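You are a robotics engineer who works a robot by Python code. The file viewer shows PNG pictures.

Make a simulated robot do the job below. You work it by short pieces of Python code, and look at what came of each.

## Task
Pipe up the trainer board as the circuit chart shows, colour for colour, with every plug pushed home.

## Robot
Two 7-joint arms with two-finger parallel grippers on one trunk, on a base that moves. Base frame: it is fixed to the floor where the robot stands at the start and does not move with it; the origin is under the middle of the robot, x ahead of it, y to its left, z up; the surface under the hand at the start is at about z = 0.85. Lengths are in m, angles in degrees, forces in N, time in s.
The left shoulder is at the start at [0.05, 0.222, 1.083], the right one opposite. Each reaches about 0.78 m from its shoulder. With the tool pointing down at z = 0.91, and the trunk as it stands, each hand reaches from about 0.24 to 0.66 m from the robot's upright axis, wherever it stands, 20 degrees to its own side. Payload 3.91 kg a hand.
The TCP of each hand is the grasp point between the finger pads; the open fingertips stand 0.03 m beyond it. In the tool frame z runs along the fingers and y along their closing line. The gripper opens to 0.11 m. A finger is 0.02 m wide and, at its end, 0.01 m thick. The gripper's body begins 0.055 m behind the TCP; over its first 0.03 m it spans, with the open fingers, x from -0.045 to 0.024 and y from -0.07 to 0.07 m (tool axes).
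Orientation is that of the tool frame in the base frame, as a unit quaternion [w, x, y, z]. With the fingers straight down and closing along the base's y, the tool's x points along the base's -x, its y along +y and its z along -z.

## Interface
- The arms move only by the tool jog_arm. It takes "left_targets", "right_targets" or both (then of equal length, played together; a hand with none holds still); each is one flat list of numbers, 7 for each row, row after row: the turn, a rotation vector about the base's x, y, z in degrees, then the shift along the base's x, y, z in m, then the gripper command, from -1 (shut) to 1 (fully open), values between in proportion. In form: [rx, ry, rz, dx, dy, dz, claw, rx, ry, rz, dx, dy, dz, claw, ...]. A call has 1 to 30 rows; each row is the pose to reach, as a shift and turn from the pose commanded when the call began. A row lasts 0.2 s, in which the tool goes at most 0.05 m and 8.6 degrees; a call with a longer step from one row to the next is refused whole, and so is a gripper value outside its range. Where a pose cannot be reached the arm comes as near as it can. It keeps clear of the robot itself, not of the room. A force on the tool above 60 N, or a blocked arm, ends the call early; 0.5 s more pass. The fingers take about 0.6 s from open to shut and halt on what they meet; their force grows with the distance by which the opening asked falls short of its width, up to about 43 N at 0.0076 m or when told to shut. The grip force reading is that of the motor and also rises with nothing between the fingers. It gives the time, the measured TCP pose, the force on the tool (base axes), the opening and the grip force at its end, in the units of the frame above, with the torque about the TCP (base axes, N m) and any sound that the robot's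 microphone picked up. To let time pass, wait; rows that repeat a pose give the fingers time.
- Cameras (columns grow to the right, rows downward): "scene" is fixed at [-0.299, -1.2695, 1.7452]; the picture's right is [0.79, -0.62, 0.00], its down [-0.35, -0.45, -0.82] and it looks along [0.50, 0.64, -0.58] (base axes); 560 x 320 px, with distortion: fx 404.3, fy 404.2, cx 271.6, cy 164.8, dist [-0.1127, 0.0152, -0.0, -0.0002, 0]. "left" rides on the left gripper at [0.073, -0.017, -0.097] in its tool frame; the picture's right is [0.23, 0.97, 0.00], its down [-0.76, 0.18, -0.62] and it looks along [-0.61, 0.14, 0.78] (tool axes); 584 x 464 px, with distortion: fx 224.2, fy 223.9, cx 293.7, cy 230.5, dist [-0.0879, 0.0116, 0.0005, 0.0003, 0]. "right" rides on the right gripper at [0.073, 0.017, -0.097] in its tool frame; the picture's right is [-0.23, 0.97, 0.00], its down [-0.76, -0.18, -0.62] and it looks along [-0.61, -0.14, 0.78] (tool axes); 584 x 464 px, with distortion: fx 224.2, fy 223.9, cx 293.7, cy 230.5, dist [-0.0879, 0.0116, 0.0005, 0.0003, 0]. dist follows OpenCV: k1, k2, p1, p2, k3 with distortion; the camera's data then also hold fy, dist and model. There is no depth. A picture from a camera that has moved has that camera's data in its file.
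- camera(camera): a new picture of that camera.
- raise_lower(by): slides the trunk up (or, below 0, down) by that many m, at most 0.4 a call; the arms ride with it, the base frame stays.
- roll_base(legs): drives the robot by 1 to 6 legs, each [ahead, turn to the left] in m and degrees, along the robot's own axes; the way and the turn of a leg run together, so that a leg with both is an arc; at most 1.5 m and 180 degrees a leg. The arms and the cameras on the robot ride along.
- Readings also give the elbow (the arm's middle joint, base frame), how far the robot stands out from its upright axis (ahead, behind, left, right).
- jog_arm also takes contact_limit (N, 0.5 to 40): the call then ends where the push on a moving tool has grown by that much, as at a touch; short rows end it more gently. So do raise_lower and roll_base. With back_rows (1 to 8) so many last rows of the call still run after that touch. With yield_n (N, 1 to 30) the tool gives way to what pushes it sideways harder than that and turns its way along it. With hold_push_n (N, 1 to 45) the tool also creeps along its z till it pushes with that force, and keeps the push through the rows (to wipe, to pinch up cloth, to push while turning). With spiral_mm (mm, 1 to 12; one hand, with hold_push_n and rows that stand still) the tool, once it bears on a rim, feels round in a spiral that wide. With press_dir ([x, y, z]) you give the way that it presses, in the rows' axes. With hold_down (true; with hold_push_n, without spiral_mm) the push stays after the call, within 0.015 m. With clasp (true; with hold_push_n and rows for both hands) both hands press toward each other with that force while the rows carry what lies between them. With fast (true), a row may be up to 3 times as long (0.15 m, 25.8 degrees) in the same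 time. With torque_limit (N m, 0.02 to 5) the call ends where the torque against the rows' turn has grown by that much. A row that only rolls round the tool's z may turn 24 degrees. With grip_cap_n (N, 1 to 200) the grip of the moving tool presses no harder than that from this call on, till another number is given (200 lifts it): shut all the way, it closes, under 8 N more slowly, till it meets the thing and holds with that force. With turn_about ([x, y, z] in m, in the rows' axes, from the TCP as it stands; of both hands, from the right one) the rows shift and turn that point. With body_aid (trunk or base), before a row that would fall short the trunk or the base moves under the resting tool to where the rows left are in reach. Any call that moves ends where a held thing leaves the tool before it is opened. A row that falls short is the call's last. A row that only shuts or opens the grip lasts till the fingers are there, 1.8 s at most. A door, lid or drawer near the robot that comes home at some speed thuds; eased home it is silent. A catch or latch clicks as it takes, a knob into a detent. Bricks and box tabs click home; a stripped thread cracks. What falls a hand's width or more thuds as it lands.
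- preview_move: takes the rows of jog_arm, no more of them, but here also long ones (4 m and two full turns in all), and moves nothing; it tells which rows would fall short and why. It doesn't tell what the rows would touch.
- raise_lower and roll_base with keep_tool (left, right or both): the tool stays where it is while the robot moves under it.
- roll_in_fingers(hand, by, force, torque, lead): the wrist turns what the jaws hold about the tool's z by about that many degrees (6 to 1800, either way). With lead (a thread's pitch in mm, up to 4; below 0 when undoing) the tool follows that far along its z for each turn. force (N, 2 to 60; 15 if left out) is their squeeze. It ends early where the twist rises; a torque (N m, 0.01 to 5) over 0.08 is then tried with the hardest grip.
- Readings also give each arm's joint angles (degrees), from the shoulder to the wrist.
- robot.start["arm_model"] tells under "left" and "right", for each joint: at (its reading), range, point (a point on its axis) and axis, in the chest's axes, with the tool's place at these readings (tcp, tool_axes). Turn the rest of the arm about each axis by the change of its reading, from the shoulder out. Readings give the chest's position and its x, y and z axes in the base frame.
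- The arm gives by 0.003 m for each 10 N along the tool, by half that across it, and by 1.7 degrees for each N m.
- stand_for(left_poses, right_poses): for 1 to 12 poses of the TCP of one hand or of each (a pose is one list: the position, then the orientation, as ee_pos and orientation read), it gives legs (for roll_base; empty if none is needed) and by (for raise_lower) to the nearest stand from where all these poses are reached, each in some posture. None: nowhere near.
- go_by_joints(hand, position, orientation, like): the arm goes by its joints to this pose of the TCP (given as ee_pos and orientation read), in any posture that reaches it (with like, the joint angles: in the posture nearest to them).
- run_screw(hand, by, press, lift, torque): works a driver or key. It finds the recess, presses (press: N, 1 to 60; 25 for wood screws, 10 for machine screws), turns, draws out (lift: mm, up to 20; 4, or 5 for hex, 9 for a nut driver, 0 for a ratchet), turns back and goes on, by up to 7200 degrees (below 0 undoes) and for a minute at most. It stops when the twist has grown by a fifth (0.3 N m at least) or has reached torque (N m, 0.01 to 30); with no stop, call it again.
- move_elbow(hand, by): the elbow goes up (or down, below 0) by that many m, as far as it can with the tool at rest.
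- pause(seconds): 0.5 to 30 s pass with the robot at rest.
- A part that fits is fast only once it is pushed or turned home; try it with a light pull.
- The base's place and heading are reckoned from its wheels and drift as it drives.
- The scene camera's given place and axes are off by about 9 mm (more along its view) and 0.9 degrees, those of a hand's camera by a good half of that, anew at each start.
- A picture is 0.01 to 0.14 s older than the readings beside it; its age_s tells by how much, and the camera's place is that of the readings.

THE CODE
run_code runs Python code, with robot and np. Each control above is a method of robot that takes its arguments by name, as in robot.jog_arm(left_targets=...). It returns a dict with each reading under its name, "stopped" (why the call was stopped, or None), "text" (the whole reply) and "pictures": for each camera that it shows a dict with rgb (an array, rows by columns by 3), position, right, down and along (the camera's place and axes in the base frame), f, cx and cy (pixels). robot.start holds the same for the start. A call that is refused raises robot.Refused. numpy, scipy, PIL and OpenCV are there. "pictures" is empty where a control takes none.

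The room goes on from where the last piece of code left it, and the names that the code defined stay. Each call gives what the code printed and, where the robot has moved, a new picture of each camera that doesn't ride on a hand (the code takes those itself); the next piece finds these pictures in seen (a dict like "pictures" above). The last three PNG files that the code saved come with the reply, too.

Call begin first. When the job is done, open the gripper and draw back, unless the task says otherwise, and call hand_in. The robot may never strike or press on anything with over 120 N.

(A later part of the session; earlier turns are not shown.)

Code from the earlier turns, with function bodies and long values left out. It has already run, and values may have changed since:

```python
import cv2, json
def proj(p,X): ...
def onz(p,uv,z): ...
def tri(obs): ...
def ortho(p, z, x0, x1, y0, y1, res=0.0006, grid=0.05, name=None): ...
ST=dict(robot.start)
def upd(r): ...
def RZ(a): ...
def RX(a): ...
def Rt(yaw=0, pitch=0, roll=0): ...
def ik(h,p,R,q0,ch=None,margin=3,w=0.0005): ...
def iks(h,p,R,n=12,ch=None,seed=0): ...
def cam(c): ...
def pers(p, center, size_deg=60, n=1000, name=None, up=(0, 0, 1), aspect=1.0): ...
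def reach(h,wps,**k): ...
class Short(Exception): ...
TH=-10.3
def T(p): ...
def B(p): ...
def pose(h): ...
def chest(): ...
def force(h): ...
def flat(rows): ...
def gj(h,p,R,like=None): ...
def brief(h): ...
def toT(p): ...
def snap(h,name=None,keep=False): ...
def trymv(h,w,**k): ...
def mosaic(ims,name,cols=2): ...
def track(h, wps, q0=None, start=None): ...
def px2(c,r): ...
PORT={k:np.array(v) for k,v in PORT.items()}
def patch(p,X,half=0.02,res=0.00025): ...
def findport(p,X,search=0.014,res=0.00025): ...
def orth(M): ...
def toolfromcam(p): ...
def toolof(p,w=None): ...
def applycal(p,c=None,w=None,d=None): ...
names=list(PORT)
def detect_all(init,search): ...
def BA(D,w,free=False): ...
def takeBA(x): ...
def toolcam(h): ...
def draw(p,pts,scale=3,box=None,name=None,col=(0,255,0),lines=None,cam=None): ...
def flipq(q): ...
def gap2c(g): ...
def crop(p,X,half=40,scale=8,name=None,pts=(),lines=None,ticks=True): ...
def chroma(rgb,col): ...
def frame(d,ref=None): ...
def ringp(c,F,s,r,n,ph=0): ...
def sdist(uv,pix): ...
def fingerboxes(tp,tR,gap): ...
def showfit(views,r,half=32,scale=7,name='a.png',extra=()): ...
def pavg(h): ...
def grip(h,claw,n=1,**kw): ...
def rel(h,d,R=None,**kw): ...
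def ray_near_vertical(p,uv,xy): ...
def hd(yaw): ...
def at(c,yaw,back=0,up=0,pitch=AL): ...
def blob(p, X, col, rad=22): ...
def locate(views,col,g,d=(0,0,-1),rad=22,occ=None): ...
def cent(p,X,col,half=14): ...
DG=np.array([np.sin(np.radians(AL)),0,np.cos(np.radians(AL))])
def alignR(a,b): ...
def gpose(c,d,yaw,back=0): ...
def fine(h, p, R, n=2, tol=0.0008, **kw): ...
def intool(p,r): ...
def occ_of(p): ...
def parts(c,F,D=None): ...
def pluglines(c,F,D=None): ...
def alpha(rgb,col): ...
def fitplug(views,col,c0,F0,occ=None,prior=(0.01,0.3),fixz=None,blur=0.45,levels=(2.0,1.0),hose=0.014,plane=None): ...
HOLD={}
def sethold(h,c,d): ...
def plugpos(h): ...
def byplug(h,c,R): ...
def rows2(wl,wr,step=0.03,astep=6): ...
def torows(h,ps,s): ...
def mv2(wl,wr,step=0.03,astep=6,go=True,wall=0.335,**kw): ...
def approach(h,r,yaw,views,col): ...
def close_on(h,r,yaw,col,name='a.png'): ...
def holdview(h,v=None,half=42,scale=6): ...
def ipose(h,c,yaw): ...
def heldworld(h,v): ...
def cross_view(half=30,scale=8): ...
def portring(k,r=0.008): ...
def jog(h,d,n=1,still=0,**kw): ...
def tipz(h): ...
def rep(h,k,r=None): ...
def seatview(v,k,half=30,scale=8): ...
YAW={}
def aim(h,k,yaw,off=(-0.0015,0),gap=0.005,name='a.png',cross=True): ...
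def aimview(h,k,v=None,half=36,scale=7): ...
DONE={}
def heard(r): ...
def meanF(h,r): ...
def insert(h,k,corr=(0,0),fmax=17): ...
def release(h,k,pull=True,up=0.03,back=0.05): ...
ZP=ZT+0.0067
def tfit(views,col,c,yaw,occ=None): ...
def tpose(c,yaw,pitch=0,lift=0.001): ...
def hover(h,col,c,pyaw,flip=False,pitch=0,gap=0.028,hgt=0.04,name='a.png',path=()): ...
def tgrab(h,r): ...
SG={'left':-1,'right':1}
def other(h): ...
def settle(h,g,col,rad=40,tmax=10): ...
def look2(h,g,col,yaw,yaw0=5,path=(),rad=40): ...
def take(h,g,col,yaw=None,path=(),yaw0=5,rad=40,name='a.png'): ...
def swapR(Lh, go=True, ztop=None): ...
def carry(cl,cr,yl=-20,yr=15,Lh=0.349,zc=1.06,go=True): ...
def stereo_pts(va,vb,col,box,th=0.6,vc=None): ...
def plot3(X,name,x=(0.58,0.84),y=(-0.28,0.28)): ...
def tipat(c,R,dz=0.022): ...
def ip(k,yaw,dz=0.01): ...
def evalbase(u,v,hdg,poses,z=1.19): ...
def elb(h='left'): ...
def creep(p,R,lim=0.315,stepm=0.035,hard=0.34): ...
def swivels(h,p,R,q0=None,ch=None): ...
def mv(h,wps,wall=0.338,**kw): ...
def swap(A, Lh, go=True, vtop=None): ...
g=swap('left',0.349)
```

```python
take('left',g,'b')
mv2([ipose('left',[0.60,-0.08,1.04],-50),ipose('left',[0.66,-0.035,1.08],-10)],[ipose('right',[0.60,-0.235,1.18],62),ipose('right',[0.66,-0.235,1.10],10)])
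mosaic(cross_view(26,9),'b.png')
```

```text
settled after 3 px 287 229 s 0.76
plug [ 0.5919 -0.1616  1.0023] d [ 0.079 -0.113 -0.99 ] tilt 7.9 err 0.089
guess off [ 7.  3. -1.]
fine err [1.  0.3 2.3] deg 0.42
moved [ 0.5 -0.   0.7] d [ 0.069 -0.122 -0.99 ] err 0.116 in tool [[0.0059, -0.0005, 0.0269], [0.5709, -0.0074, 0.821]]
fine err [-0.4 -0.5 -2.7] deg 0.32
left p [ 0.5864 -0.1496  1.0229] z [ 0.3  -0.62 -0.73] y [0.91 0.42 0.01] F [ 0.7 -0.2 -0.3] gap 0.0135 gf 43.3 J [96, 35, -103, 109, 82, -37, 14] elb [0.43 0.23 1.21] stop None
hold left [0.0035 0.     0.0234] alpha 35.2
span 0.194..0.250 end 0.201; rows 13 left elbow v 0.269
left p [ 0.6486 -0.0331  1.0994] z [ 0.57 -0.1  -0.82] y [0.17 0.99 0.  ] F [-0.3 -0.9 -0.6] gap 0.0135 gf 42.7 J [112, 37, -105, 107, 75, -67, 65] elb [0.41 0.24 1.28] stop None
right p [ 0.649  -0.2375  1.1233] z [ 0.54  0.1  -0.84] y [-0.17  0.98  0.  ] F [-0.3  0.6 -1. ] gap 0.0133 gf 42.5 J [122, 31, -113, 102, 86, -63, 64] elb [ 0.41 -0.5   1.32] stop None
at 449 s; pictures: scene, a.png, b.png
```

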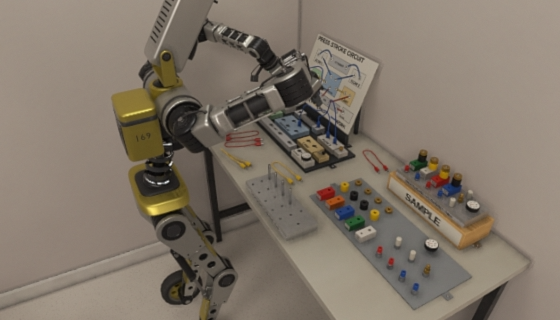

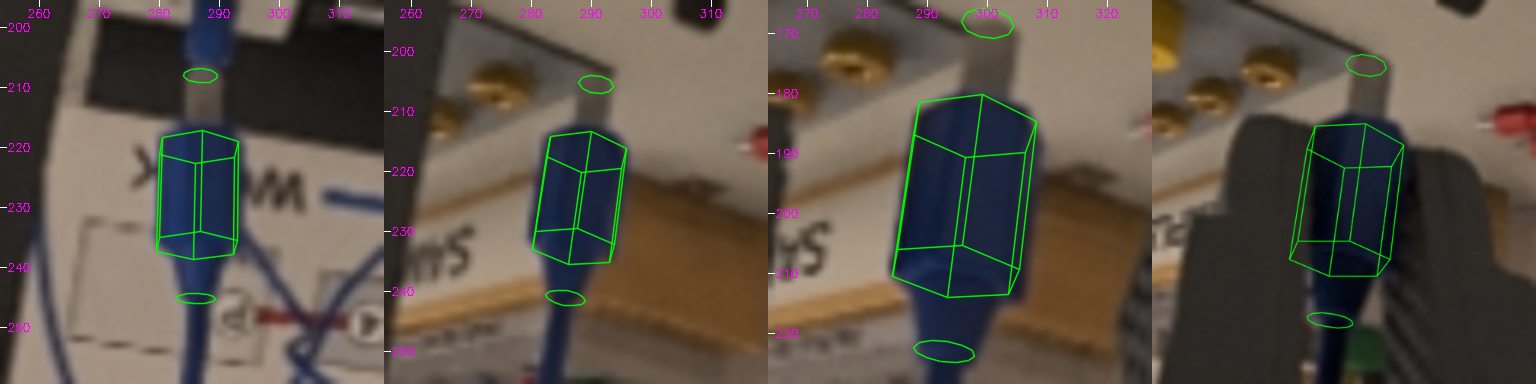

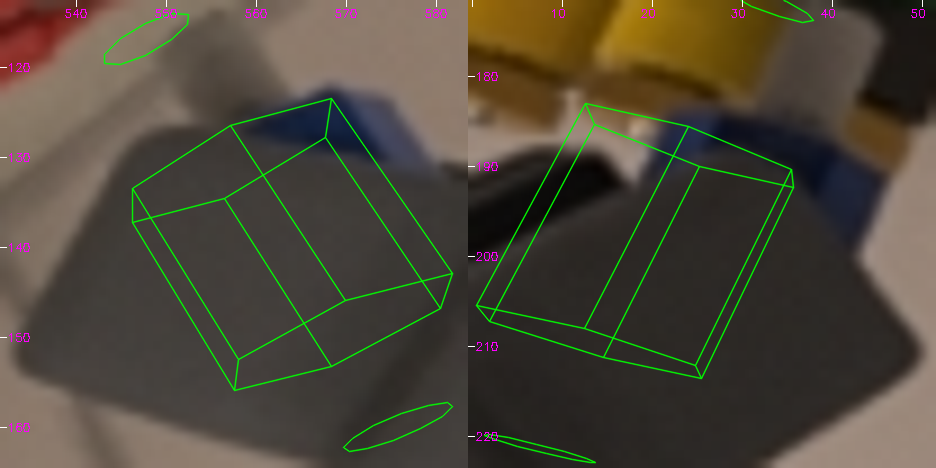

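```python
FT=np.array([-np.cos(np.radians(35)),0,np.sin(np.radians(35))])
sethold('right',HOLD['right'][0]+0.003*FT,DG)
def base_T(): 
    x,y,hg=ST['robot x, y, heading']; return T([x,y,0])[:2],hg-TH
mv2([ipose('left',[0.68,-0.02,1.08],-15)],[ipose('right',[0.68,-0.21,1.08],20)])
r=upd(robot.roll_base(legs=[[0.055,0],[0,25]],keep_tool='both')); brief('left'); brief('right'); print(base_T())
mv2([ipose('left',[0.68,0.20,1.05],0)],[ipose('right',[0.68,0.01,1.05],22)])
PORT0={k:v.copy() for k,v in PORT.items()}
def reloc(views,search=0.012,used=()):
    A=[];Bq=[]
    for v in views:
        for k in names:
            if k in DONE or k in used: continue
            r=findport(v,PORT[k],search)
            if r and r[1]>0.9: A.append(PORT0[k][:2]); Bq.append(r[2][:2])
    A=np.array(A); Bq=np.array(Bq); w=np.ones(len(A),bool)
    for it in range(3):
        a0,b0=A[w].mean(0),Bq[w].mean(0); a,b=A[w]-a0,Bq[w]-b0
        th=np.arctan2((a[:,0]*b[:,1]-a[:,1]*b[:,0]).sum(),(a*b).sum()+0.002); M=RZ(np.degrees(th))[:2,:2]
        e=np.linalg.norm((A-a0)@M.T+b0-Bq,axis=1); w=e<max(0.0015,2*np.median(e))
    for k in names: PORT[k][:2]=M@(PORT0[k][:2]-a0)+b0
    print('n',w.sum(),'of',len(w),'shift mm',np.round((b0-a0)*1000,1),'turn %.2f'%np.degrees(th),'rms %.2f'%(1000*np.sqrt((e[w]**2).mean())))
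upd(robot.pause(seconds=0.5)); vl=snap('left'); vr=snap('right'); reloc([vl]); reloc([vr]); reloc([vl,vr])
mosaic([draw(v,[],1.4,(0,0,584,330),lines=[portring(k) for k in names if proj(v,PORT[k])[0][0]>-9e3]) for v in (vl,vr)],'a.png')
```

```text
hold right [0.0017 0.     0.0281] alpha 35.0
span 0.190..0.195 end 0.190; rows 2 left elbow v 0.251
left p [ 0.6694 -0.0195  1.1022] z [ 0.56 -0.15 -0.82] y [0.26 0.97 0.  ] F [-0.1 -0.4 -0.1] gap 0.0135 gf 42.9 J [111, 39, -104, 102, 78, -63, 53] elb [0.4  0.25 1.27] stop None
right p [ 0.6664 -0.2143  1.1051] z [ 0.54  0.19 -0.82] y [-0.34  0.94 -0.01] F [0.2 0.6 0.5] gap 0.0133 gf 43.0 J [118, 29, -112, 99, 84, -56, 54] elb [ 0.42 -0.5   1.31] stop None
left p [ 0.6707 -0.0212  1.1013] z [ 0.56 -0.15 -0.82] y [0.26 0.97 0.  ] F [ 0.3 -0.3 -0.6] gap 0.0135 gf 43.2 J [108, 10, -98, 90, 83, -59, 46] elb [0.38 0.23 1.28] stop None
right p [ 0.6657 -0.218   1.104 ] z [ 0.54  0.19 -0.82] y [-0.34  0.94 -0.  ] F [0.3 0.5 0.7] gap 0.0133 gf 42.4 J [135, 71, -121, 135, 75, -75, 70] elb [ 0.52 -0.54  1.26] stop None
(array([ 0.18214674, -0.1454761 ]), 24.9)
span 0.189..0.190 end 0.190; rows 8 left elbow v 0.319
left p [0.6684 0.2006 1.0698] z [ 0.57 -0.   -0.82] y [ 0.  1. -0.] F [ 0.7 -1.1 -0.4] gap 0.0135 gf 42.9 J [103, 34, -102, 89, 82, -55, 35] elb [0.3  0.32 1.24] stop None
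right p [0.6653 0.0061 1.073 ] z [ 0.53  0.21 -0.82] y [-0.37  0.93  0.  ] F [-0.2  0.6 -0.2] gap 0.0133 gf 43.1 J [117, 24, -114, 106, 75, -69, 90] elb [ 0.59 -0.31  1.31] stop None
n 7 of 7 shift mm [ 0.  -1.4] turn -0.09 rms 0.66
n 11 of 11 shift mm [ 1.9 -0.3] turn -0.16 rms 0.62
n 18 of 18 shift mm [ 1.2 -0.7] turn -0.01 rms 1.28
at 459 s; pictures: scene, a.png
```

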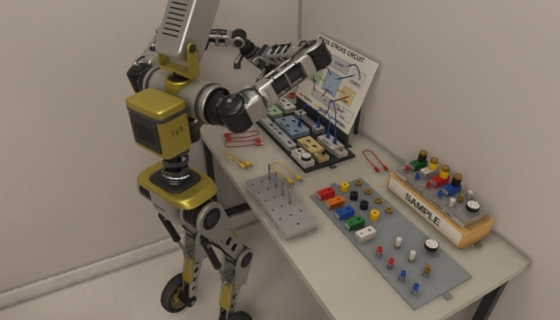

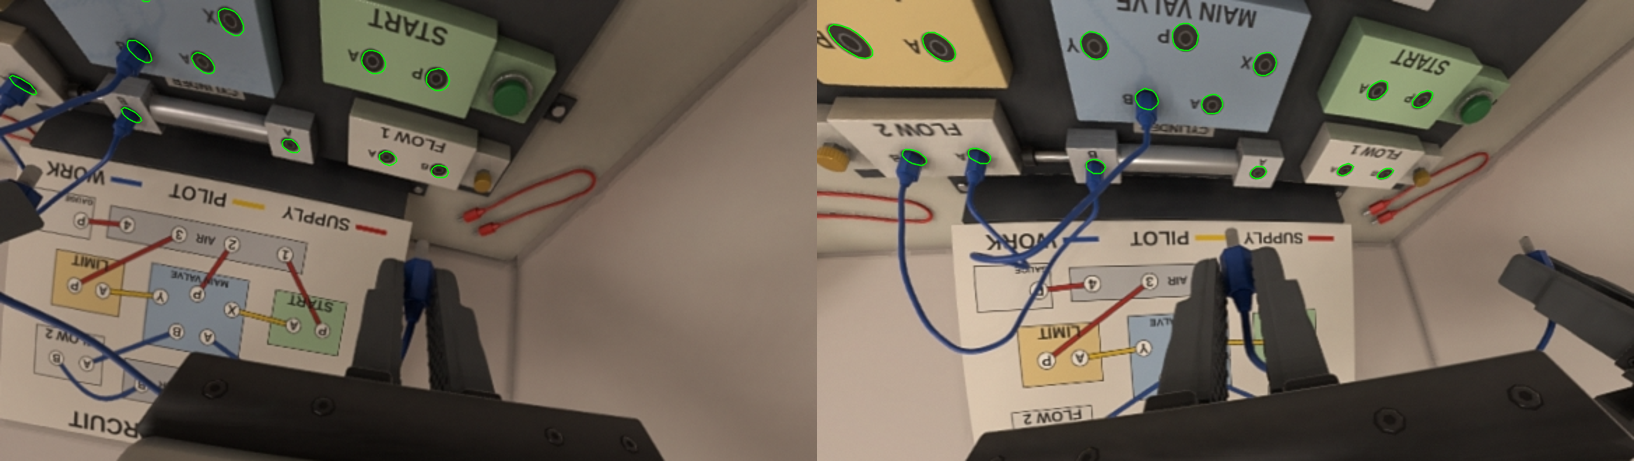

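```python
mv2([ipose('left',[0.76,0.222,1.0],-3),ipose('left',[0.774,0.222,0.94],-5)],[ipose('right',[0.76,0.045,1.02],22),ipose('right',[0.775,0.05,0.965],22)])
aim('left','F1B',-5,off=(0,0))
```

```text
span 0.174..0.187 end 0.174; rows 7 left elbow v 0.313
left p [0.7665 0.2239 0.9607] z [ 0.58 -0.05 -0.82] y [0.08 1.   0.  ] F [-0.   0.2 -0.2] gap 0.0135 gf 43.0 J [86, 15, -99, 49, 90, -45, 5] elb [0.37 0.25 1.17] stop None
right p [0.7629 0.0445 0.9903] z [ 0.53  0.22 -0.82] y [-0.38  0.93 -0.  ] F [0.4 0.2 0.2] gap 0.0133 gf 43.1 J [102, 16, -117, 80, 70, -56, 78] elb [ 0.61 -0.26  1.24] stop None
fine err [-0.7 -0.3 -0.4] deg 0.55
tip-port mm [-0.7  0.1  4.6] F [-0.4 -0.3  0.4] gap 0.0135 | None | []
at 462 s; pictures: scene, a.png
```

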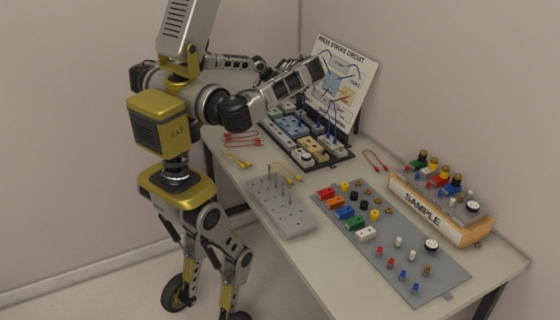

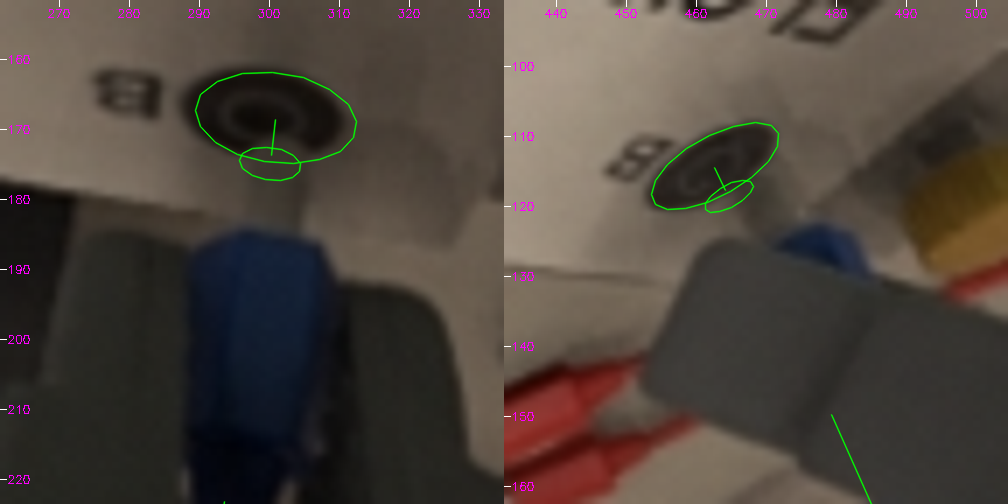

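```python
def bright(im,gain=1.5): return np.clip(im.astype(float)*gain,0,255).astype(np.uint8)
def aimpic(h,k,name='a.png'):
    mosaic([bright(aimview(h,k,half=26,scale=10)),bright(aimview(other(h),k,half=26,scale=10),1.3)],name)
jog('left',[0.003,-0.0018,-0.001],1,2); rep('left','F1B'); aimpic('left','F1B')
```

```text
tip-port mm [ 2.4 -2.6  3.6] F [ 0.3 -0.4  0.4] gap 0.0135 | None | []
at 463 s; pictures: scene, a.png
```

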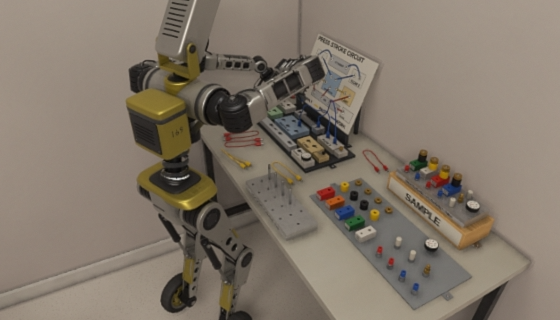

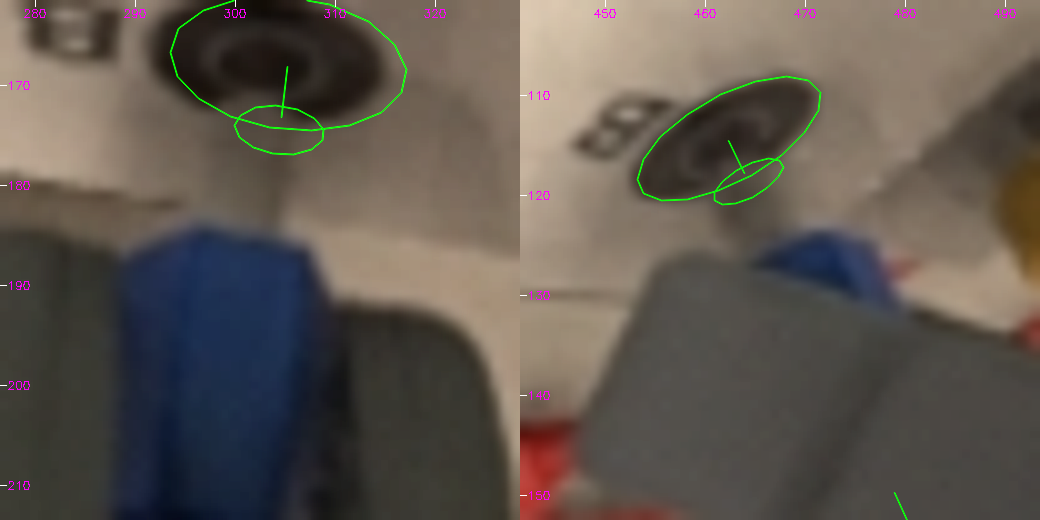

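```python
assert insert('left','F1B',(0,0.0005))
im=release('left','F1B',up=0.04,back=0.04)
rel('left',[-0.02,0.02,0.02],quiet=True)
aim('right','CA',20,off=(0,-0.0005)); aimpic('right','CA')
mosaic([im,snap('left')['rgb']],'b.png')
```

```text
F1B ok ['heard: snap'] e [  2.3  -2.5 -12. ] [((-2.5), 'touch'), ((-2.4), [-2, -2, 2]), ((-3.1), [-2, -2, 3]), ((-4.7), [-2, -1, 4]), ((-6.5), [-2, -1, 4]), ((-6.6), [-2, -1, 6]), ((-8.0), [-2, -1, 8]), ((-8.2), [-4, 0, 12]), ((-11.4), [-4, -2, 9]), ((-11.5), [-5, -2, 11]), ((-11.4), [-5, -1, 14]), ((-11.2), [-6, -2, 16]), ((-12.0), [-8, -1, 19])]
pull -3.4 N: depth -12.0 -> -11.1; F now [ 2.1 -0.3  3.7]
fine err [ 0.1  0.4 -0.5] deg 0.43
tip-port mm [ 0.  -0.1  4.4] F [ 0.2  0.4 -0.5] gap 0.0133 | None | []
at 484 s; pictures: scene, a.png, b.png
```

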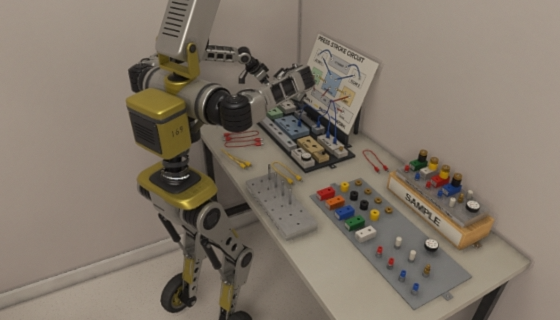

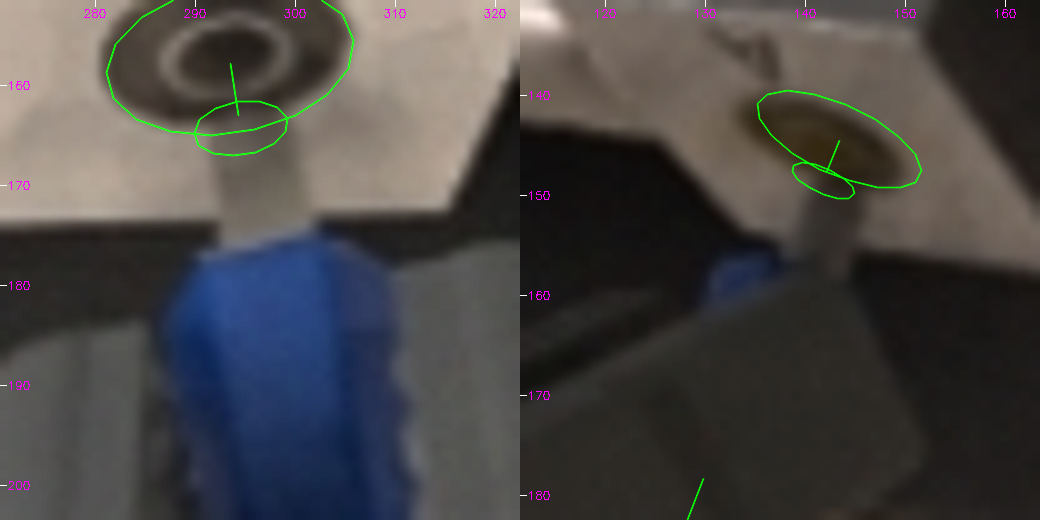

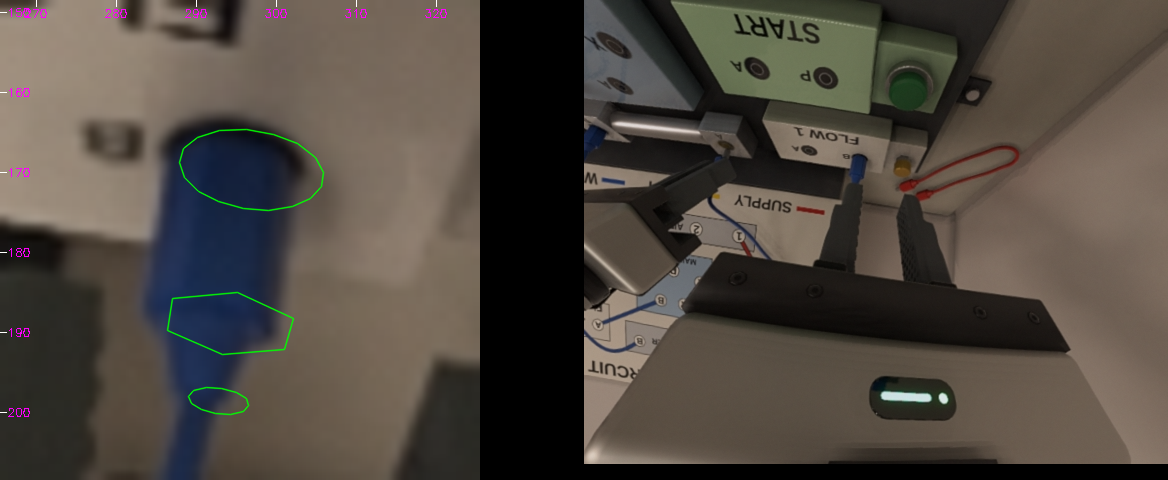

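```python
assert insert('right','CA',(-0.0025,-0.0012))
im=release('right','CA',up=0.04,back=0.05)
mv('right',([0.68,-0.02,1.02],Rt(25,30)),quiet=True)
vl=snap('left'); vr=snap('right'); mosaic([vl['rgb'][:330],vr['rgb'][:330],cv2.resize(im,(330,330))],'a.png',3)
ortho(vl,ZP,0.68,0.95,0.15,0.42,res=0.0004,grid=0.02,name='b.png');
```

```text
ON THE RIM
CA NOT OK [] e [-1.9 -5.5  2.3] [((1.6), 'touch'), ((2.0), [0, 0, 3]), ((2.3), [-1, -2, 8])]
Traceback (most recent call last):
  File "code94", line 2, in <module>
    assert insert('right','CA',(-0.0025,-0.0012))
           ~~~~~~^^^^^^^^^^^^^^^^^^^^^^^^^^^^^^^^
AssertionError
at 487 s; pictures: scene
```

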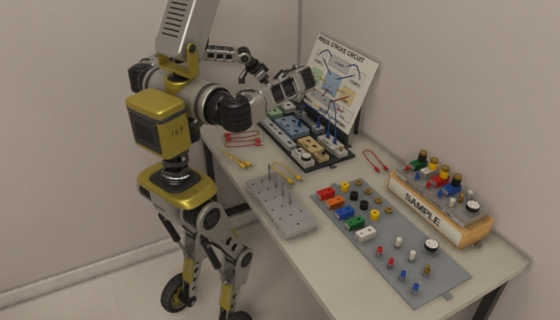

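```python
aimpic('right','CA','b.png')
jog('right',[0,0,0.006],2,2); rep('right','CA'); brief('right'); aimpic('right','CA')
```

```text
tip-port mm [-2.  -5.6  3.9] F [-0.5 -0.5 -0.4] gap 0.0133 | None | []
right p [0.7716 0.0703 0.9355] z [ 0.54  0.19 -0.82] y [-0.34  0.94  0.  ] F [-0.5 -0.5 -0.4] gap 0.0133 gf 42.8 J [93, 9, -117, 67, 67, -54, 78] elb [ 0.6  -0.23  1.19] stop None
at 488 s; pictures: scene, b.png, a.png
```

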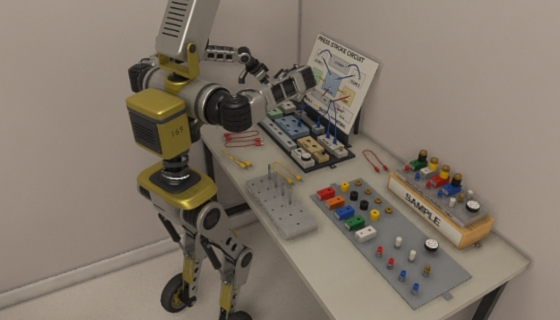

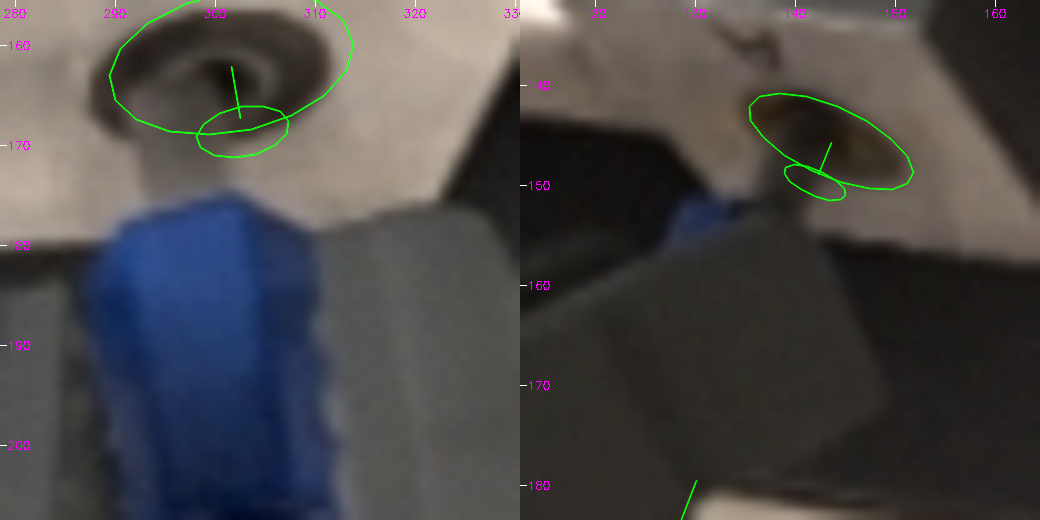

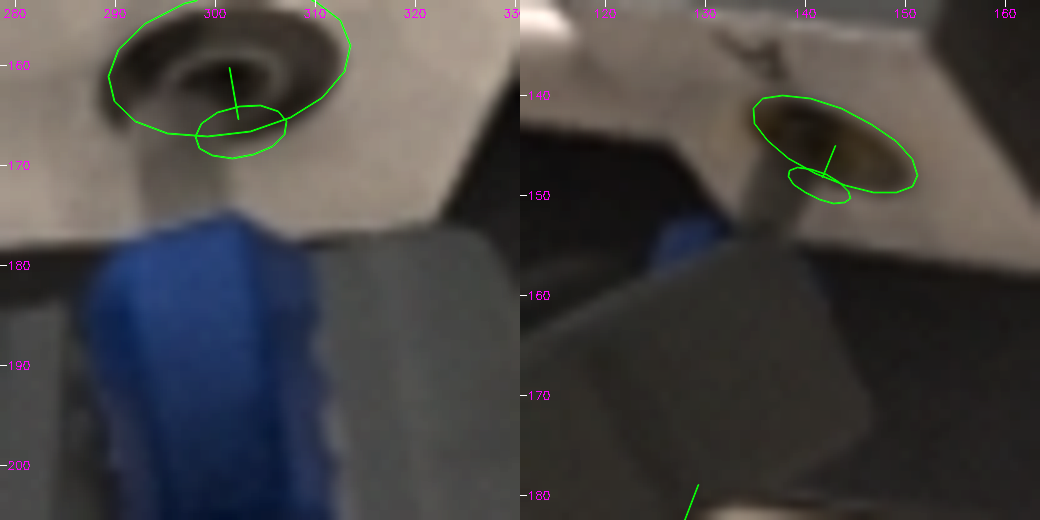

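```python
_insert=insert
def trim(h,k,et,n=3,tol=0.0007):
    for i in range(n):
        e=tipz(h)-PORT[k]; d=et-e
        if np.hypot(d[0],d[1])<tol and i>0: break
        jog(h,d*[0.9,0.9,1 if i==0 else 0],1,2)
    e=tipz(h)-PORT[k]; print('trim e',np.round(e*1000,1),'target',np.round(et*1000,1))
def insert(h,k,corr=(0,0),z=0.0035,**kw):
    yaw=YAW[h]; e=tipz(h)-PORT[k]; et=e+corr[0]*hd(yaw)+corr[1]*hd(yaw+90); et[2]=z
    trim(h,k,et)
    return _insert(h,k,**kw)
assert insert('right','CA',(0.0005,0.003),z=0.0045)
im=release('right','CA',up=0.04,back=0.05)
mv('right',([0.68,-0.02,1.02],Rt(25,30)),quiet=True)
vl=snap('left'); vr=snap('right'); mosaic([vl['rgb'][:330],vr['rgb'][:330],cv2.resize(im,(330,330))],'a.png',3)
ortho(vl,ZP,0.68,0.95,0.15,0.42,res=0.0004,grid=0.02,name='b.png');
```

```text
trim e [-2.3 -2.1  3.3] target [-2.6 -2.6  4.5]
CA ok ['heard: snap'] e [-2.2 -1.7 -9.9] [((-0.9), 'free'), ((-1.4), [5, 0, 3]), ((-4.0), [3, 0, 4]), ((-4.0), [2, 0, 4]), ((-5.9), [2, -1, 8]), ((-5.8), [1, -2, 9]), ((-6.5), [1, -2, 12]), ((-10.2), [0, -1, 10]), ((-9.9), [0, -2, 14]), ((-9.9), [0, -2, 16]), ((-9.9), [0, -3, 20])]
pull -1.8 N: depth -9.9 -> -10.5; F now [1.7 0.2 5. ]
at 507 s; pictures: scene, a.png, b.png
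```

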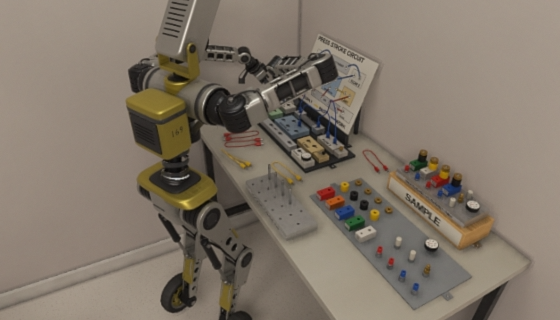

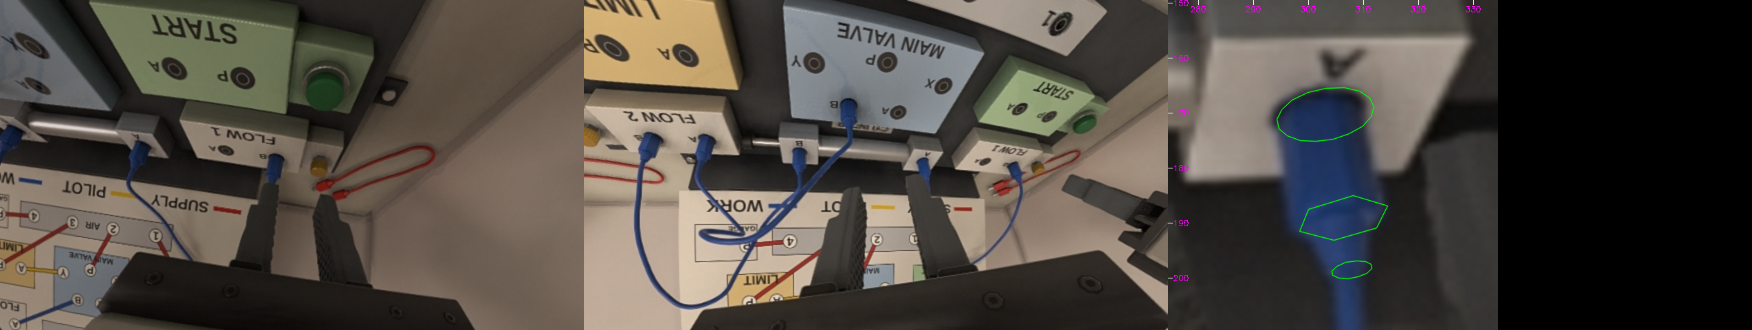

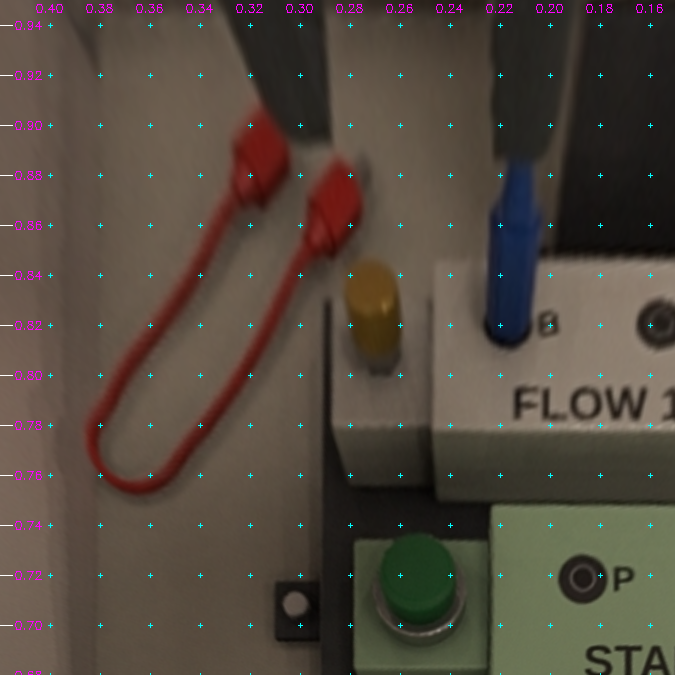

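```python
print('knob',tri([(vl,(319,163)),(vr,(1093-584,140))]))
mv('right',([0.64,-0.12,1.10],Rt(25,30)),quiet=True)
mv('left',([0.70,0.20,1.04],Rt(-10,25)),quiet=True)
r=upd(robot.roll_base(legs=[[0,-25],[0.048,0],[0,-15]],keep_tool='left')); brief('left'); brief('right'); print(base_T())
cR1=np.array([0.868,0.286,ZP])
p,R=tpose(cR1,-15,18); w=[(p+[-0.03,0,0.10],R),(p+[0,0,0.04],R),(p,R)]
print(reach('left',w),[np.round(x[1][[3,5]],3).tolist() for x in track('left',w)][::3])
```

```text
knob (array([0.69503183, 0.24909857, 0.92543287]), [array([ -0.9, -21. ]), array([ 0.2, 10.9])])
left p [0.7014 0.2002 1.0414] z [ 0.42 -0.07 -0.91] y [0.18 0.98 0.  ] F [-0.6  0.5  0.3] gap 0.0263 gf 0.0 J [100, 89, -96, 115, 82, -71, 25] elb [0.37 0.36 1.19] stop stopped in leg 3: the robot was blocked (the scanner: something stands in the base's way); the commanded pose is now the measured one
right p [ 0.6246 -0.373   1.1035] z [ 0.49 -0.07 -0.87] y [0.14 0.99 0.  ] F [ 0.1 -0.2  0.2] gap 0.0265 gf 0.0 J [122, 50, -109, 128, 81, -76, 78] elb [ 0.39 -0.61  1.3 ] stop stopped in leg 3: the robot was blocked (the scanner: something stands in the base's way); the commanded pose is now the measured one
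(array([ 0.22600947, -0.14522937]), -8.0)
(True, 'every row is in reach') [[[0.39, 0.352, 1.195], [0.653, 0.232, 1.204]], [[0.458, 0.323, 1.196], [0.743, 0.286, 1.174]], [[0.524, 0.269, 1.165], [0.804, 0.303, 1.103]]]
at 518 s; pictures: scene
```

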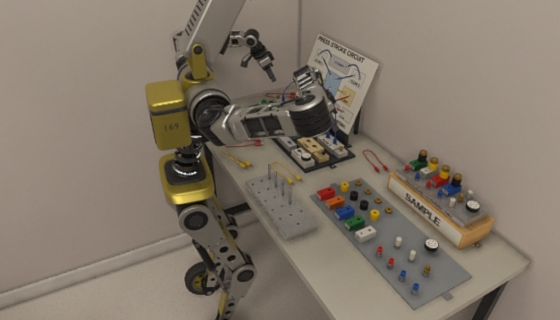

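```python
print([l for l in ST['text'].split('\n') if 'lean' in l or 'stop' in l or 'bump' in l])
mv('left',([0.76,0.19,1.06],Rt(-12,22)),step=0.02)
mv('left',([0.78,0.28,1.03],Rt(-15,18)),step=0.02)
v=snap('left','a.png')
```

```text
['stops so far: 2', "stopped in leg 3: the robot was blocked (the scanner: something stands in the base's way); the commanded pose is now the measured one"]
left p [0.7599 0.1913 1.0592] z [ 0.37 -0.08 -0.93] y [0.21 0.98 0.  ] F [0.  0.3 0. ] gap 0.0263 gf 0.1 J [100, 76, -93, 99, 86, -75, 19] elb [0.43 0.34 1.21] stop None
left p [0.7786 0.2803 1.0295] z [ 0.3  -0.08 -0.95] y [ 0.26  0.97 -0.  ] F [-0.   0.8  0.5] gap 0.0263 gf 0.0 J [95, 76, -93, 80, 92, -74, -3] elb [0.43 0.33 1.2 ] stop None
at 521 s; pictures: scene, a.png
```

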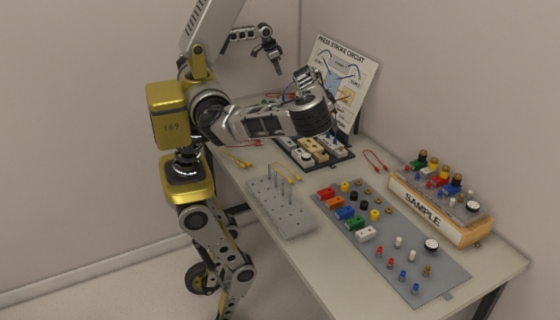

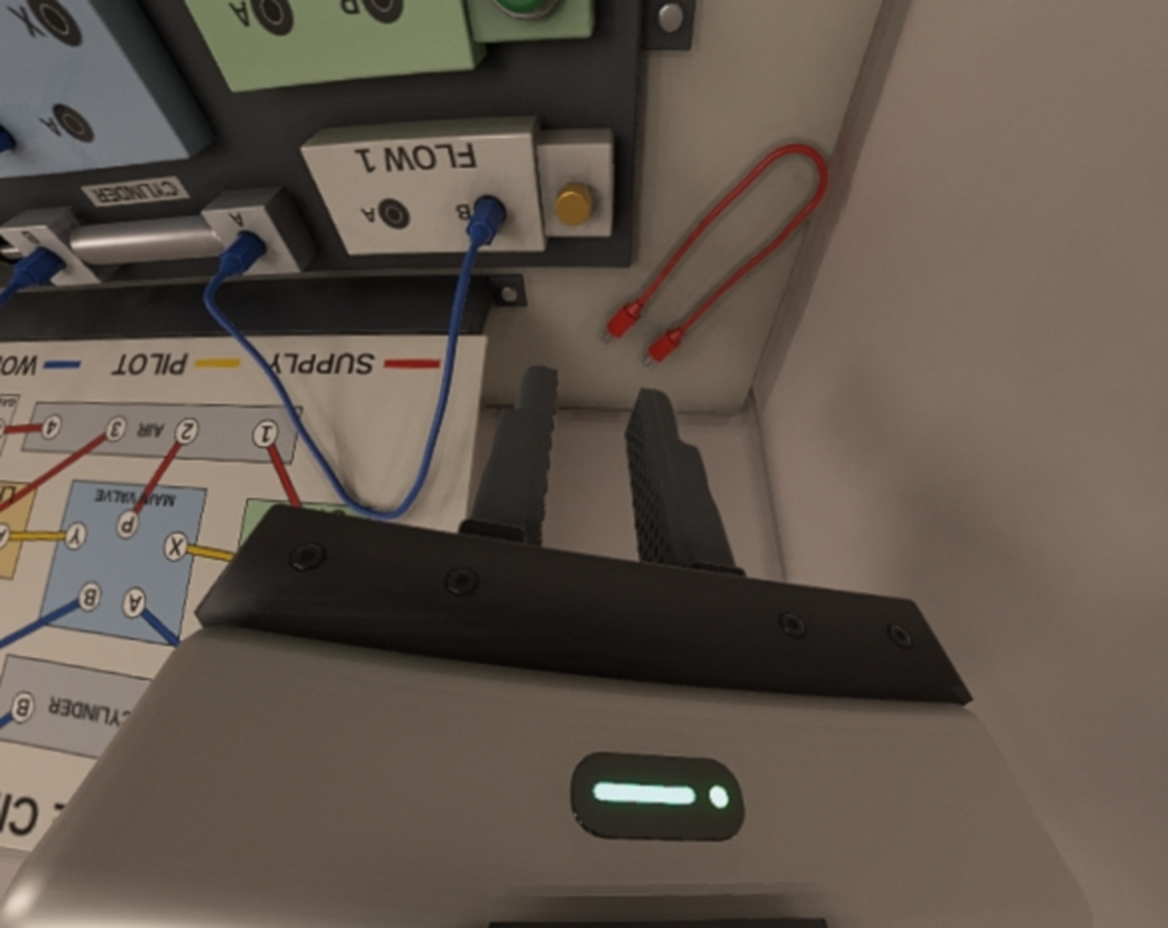

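```python
print('knob',tri([(vl,(319,163)),(v,(287,102))]))
print('wall foot at table level',onz(v,[(750/2,405/2),(893/2,10/2),(880/2,10/2)],0.85))
print('chart corner',tri([(v,(487/2,337/2)),(vr,(985-584,198))]))
print('plug',onz(v,[(622/2,322/2)],ZP))
c=onz(v,[(622/2,322/2)],ZP)[0]
p,R=tpose(c,-26,26); print([np.round(x[1][[3,5]],3).tolist() for x in track('left',[(p+[0,0,0.04],R),(p,R)])][::2])
r=hover('left','r',c,-26,pitch=26,hgt=0.045)
```

```text
knob (array([0.77495077, 0.26243417, 0.88489094]), [array([-0.6,  0.1]), array([ 0.6, -0.3])])
wall foot at table level [[0.95392717 0.393398   0.85      ]
 [0.70623273 0.3941547  0.85      ]
 [0.70645403 0.3888527  0.85      ]]
chart corner (array([0.83713976, 0.21104082, 0.90766698]), [array([ 0.2, -1. ]), array([-0.3,  0.7])])
plug [[0.86756674 0.2859419  0.8567    ]]
[[[0.449, 0.328, 1.192], [0.737, 0.303, 1.181]], [[0.483, 0.306, 1.172], [0.767, 0.319, 1.123]], [[0.507, 0.283, 1.147], [0.782, 0.328, 1.073]]]
left p [0.8584 0.2893 0.9258] z [ 0.39 -0.19 -0.9 ] y [0.43 0.9  0.  ] F [-0.2 -0.8 -1. ] gap 0.0286 gf 0.2 J [78, 60, -91, 50, 108, -55, -35] elb [0.5  0.29 1.16] stop None
table plug [0.866  0.2863 0.8567] yaw -36.2 err 0.067
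at 522 s; pictures: scene, a.png
```

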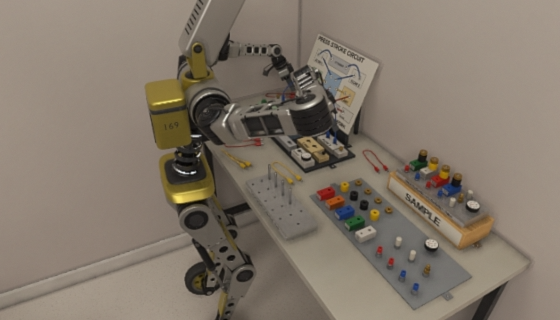

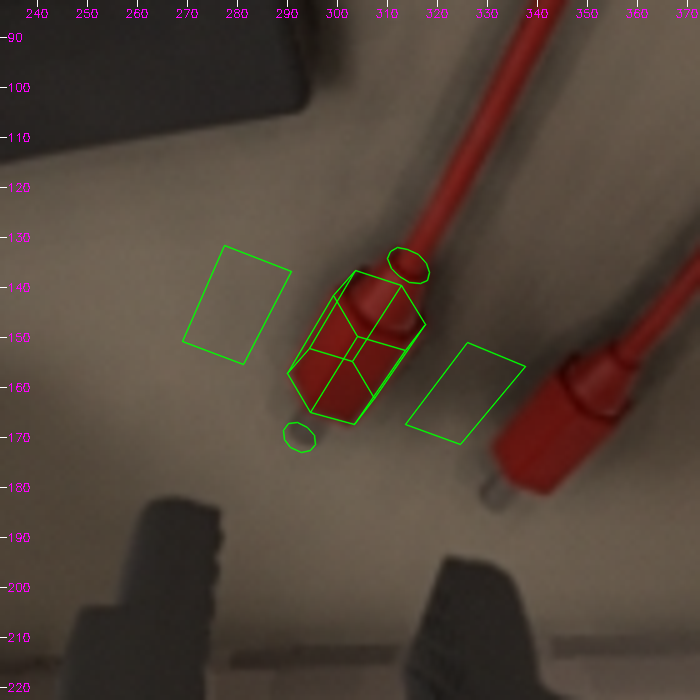

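```python
r['tyaw']=-28
assert tgrab('left',r)
mv('left',[byplug('left',[0.855,0.29,0.95],Rt(-22,26)),byplug('left',[0.84,0.30,1.10],Rt(-12,32)),byplug('left',[0.83,0.30,1.24],Rt(-10,45)),byplug('left',[0.82,0.27,1.32],Rt(-12,52))],step=0.02)
crop(snap('scene'),(275,80),50,8,'a.png');
```

```text
fine err [ 0.9 -0.5 -0.4] deg 0.41
down [-0.8  0.4  0.9] False
left p [0.8561 0.2935 0.8841] z [ 0.39 -0.21 -0.9 ] y [0.47 0.88 0.  ] F [ 0.2 -0.2  0.6] gap 0.0133 gf 42.5 J [71, 57, -88, 42, 112, -53, -44] elb [0.51 0.28 1.14] stop None
hold left [0.0018 0.     0.0302] alpha -63.3
Traceback (most recent call last):
  File "code100", line 4, in <module>
    mv('left',[byplug('left',[0.855,0.29,0.95],Rt(-22,26)),byplug('left',[0.84,0.30,1.10],Rt(-12,32)),byplug('left',[0.83,0.30,1.24],Rt(-10,45)),byplug('left',[0.82,0.27,1.32],Rt(-12,52))],step=0.02)
    ~~^^^^^^^^^^^^^^^^^^^^^^^^^^^^^^^^^^^^^^^^^^^^^^^^^^^^^^^^^^^^^^^^^^^^^^^^^^^^^^^^^^^^^^^^^^^^^^^^^^^^^^^^^^^^^^^^^^^^^^^^^^^^^^^^^^^^^^^^^^^^^^^^^^^^^^^^^^^^^^^^^^^^^^^^^^^^^^^^^^^^^^^^^^^^^^^^^
  File "code74", line 4, in mv
    def mv(h,wps,wall=0.338,**kw): return _mvg(h,wps,wall=wall,**kw)
                                          ~~~~^^^^^^^^^^^^^^^^^^^^^^
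  File "code14", line 24, in mv
    if m>wall and m>T(ST['left_elbow'])[1]+0.005: raise Short('wall %.3f'%m)
                                                  ^^^^^^^^^^^^^^^^^^^^^^^^^^
Short: wall 0.344
at 526 s; pictures: scene
```

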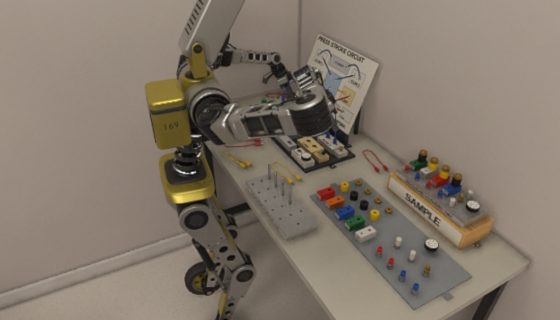

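```python
grip('left',gap2c(0.022),2); jog('left',[0.0005,0,-0.005],4,contact_limit=3); jog('left',[0,0,0.0008],1); grip('left',-1,2)
tp,tR=pavg('left'); sethold('left',tR.T@(r['c']-tp),tR.T@r['d'])
w=[byplug('left',[0.86,0.29,0.95],Rt(-20,26)),byplug('left',[0.86,0.295,1.10],Rt(-8,26)),byplug('left',[0.865,0.295,1.22],Rt(-3,35)),byplug('left',[0.85,0.26,1.32],Rt(-5,45))]
print([np.round(x[1][3],3).tolist() for x in track('left',w)][::2])
mv('left',w,step=0.02)
crop(snap('scene'),(275,80),50,8,'a.png');
```

```text
left p [0.856  0.2917 0.8847] z [ 0.38 -0.2  -0.9 ] y [0.47 0.88 0.  ] F [ 0.3  0.5 -0.7] gap 0.0221 gf 0.0 J [71, 56, -88, 42, 111, -53, -43] elb [0.51 0.28 1.14] stop None
left p [0.8559 0.2931 0.8819] z [ 0.39 -0.21 -0.9 ] y [0.47 0.88 0.  ] F [-0.2  0.2  0. ] gap 0.0132 gf 42.9 J [70, 56, -87, 42, 112, -52, -44] elb [0.51 0.28 1.14] stop None
hold left [0.0005 0.     0.0277] alpha -63.3
[[0.5, 0.29, 1.152], [0.484, 0.306, 1.179], [0.48, 0.309, 1.203], [0.485, 0.303, 1.228], [0.484, 0.3, 1.25], [0.481, 0.296, 1.271], [0.477, 0.293, 1.288]]
left p [0.8319 0.261  1.3385] z [ 0.7  -0.06 -0.71] y [0.09 1.   0.  ] F [ 0.1  0.  -0.2] gap 0.0132 gf 43.0 J [126, 60, -86, 62, 86, -85, 4] elb [0.48 0.29 1.29] stop None
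at 535 s; pictures: scene, a.png
```

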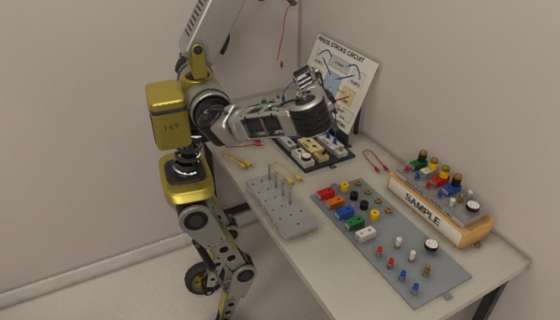

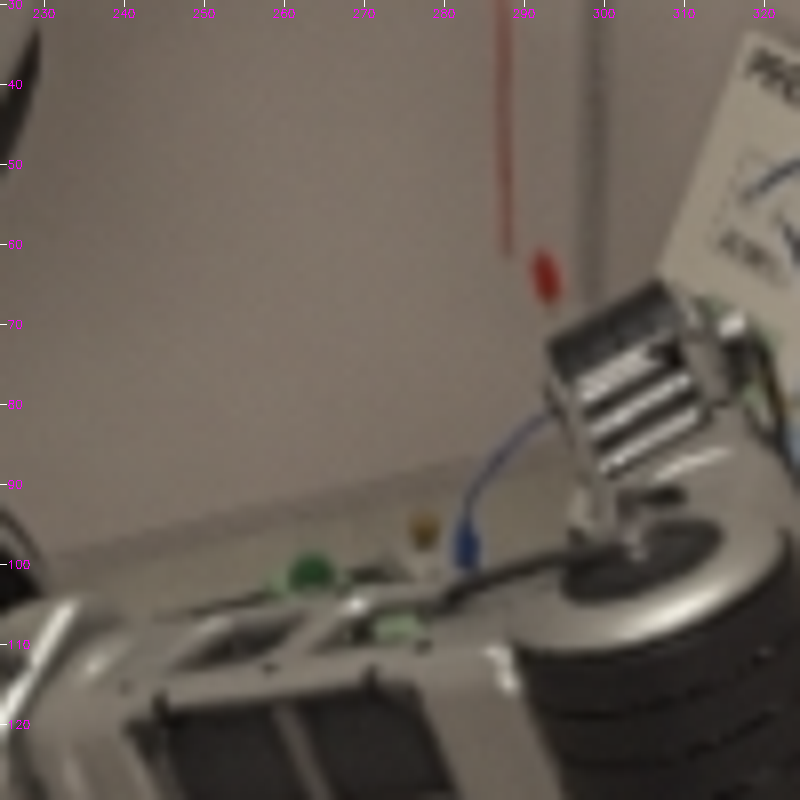

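```python
upd(robot.pause(seconds=2))
mv('left',[byplug('left',[0.81,0.10,1.37],Rt(-10,48)),byplug('left',[0.74,-0.04,1.37],Rt(-20,55))],step=0.02)
mv('right',([0.66,-0.45,1.10],Rt(0,25)),quiet=True)
r=upd(robot.roll_base(legs=[[0,23]],keep_tool='left')); brief('left'); brief('right'); print(base_T())
mv('right',([0.80,-0.38,1.04],Rt(-30,15)))
v=snap('right','a.png'); ortho(v,ZP,0.76,0.97,-0.55,-0.2,res=0.0004,grid=0.02,name='b.png');
```

```text
left p [ 0.7175 -0.0323  1.3835] z [ 0.77 -0.29 -0.57] y [ 0.34  0.94 -0.01] F [ 0.3 -1.  -1. ] gap 0.0132 gf 43.2 J [132, 48, -82, 101, 88, -83, 45] elb [0.49 0.25 1.33] stop None
left p [ 0.7198 -0.0372  1.3827] z [ 0.77 -0.29 -0.57] y [ 0.35  0.94 -0.  ] F [-0.7 -0.4  0. ] gap 0.0132 gf 43.1 J [128, 30, -81, 89, 90, -73, 39] elb [0.44 0.24 1.36] stop stopped in leg 1: the robot was blocked (the scanner: something stands in the base's way); the commanded pose is now the measured one
right p [ 0.725  -0.3261  1.0999] z [ 0.41  0.11 -0.91] y [-0.26  0.97  0.  ] F [-0.6 -1.2  0.1] gap 0.0265 gf 0.1 J [120, 59, -110, 114, 88, -72, 47] elb [ 0.49 -0.58  1.27] stop stopped in leg 1: the robot was blocked (the scanner: something stands in the base's way); the commanded pose is now the measured one
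(array([ 0.22846927, -0.14366433]), 7.000000000000001)
right p [ 0.8017 -0.3802  1.0405] z [ 0.22 -0.13 -0.97] y [ 0.5   0.86 -0.  ] F [ 0.7  0.  -0.4] gap 0.0265 gf 0.1 J [111, 46, -115, 86, 91, -78, 75] elb [ 0.53 -0.53  1.26] stop None
at 553 s; pictures: scene, a.png, b.png
```

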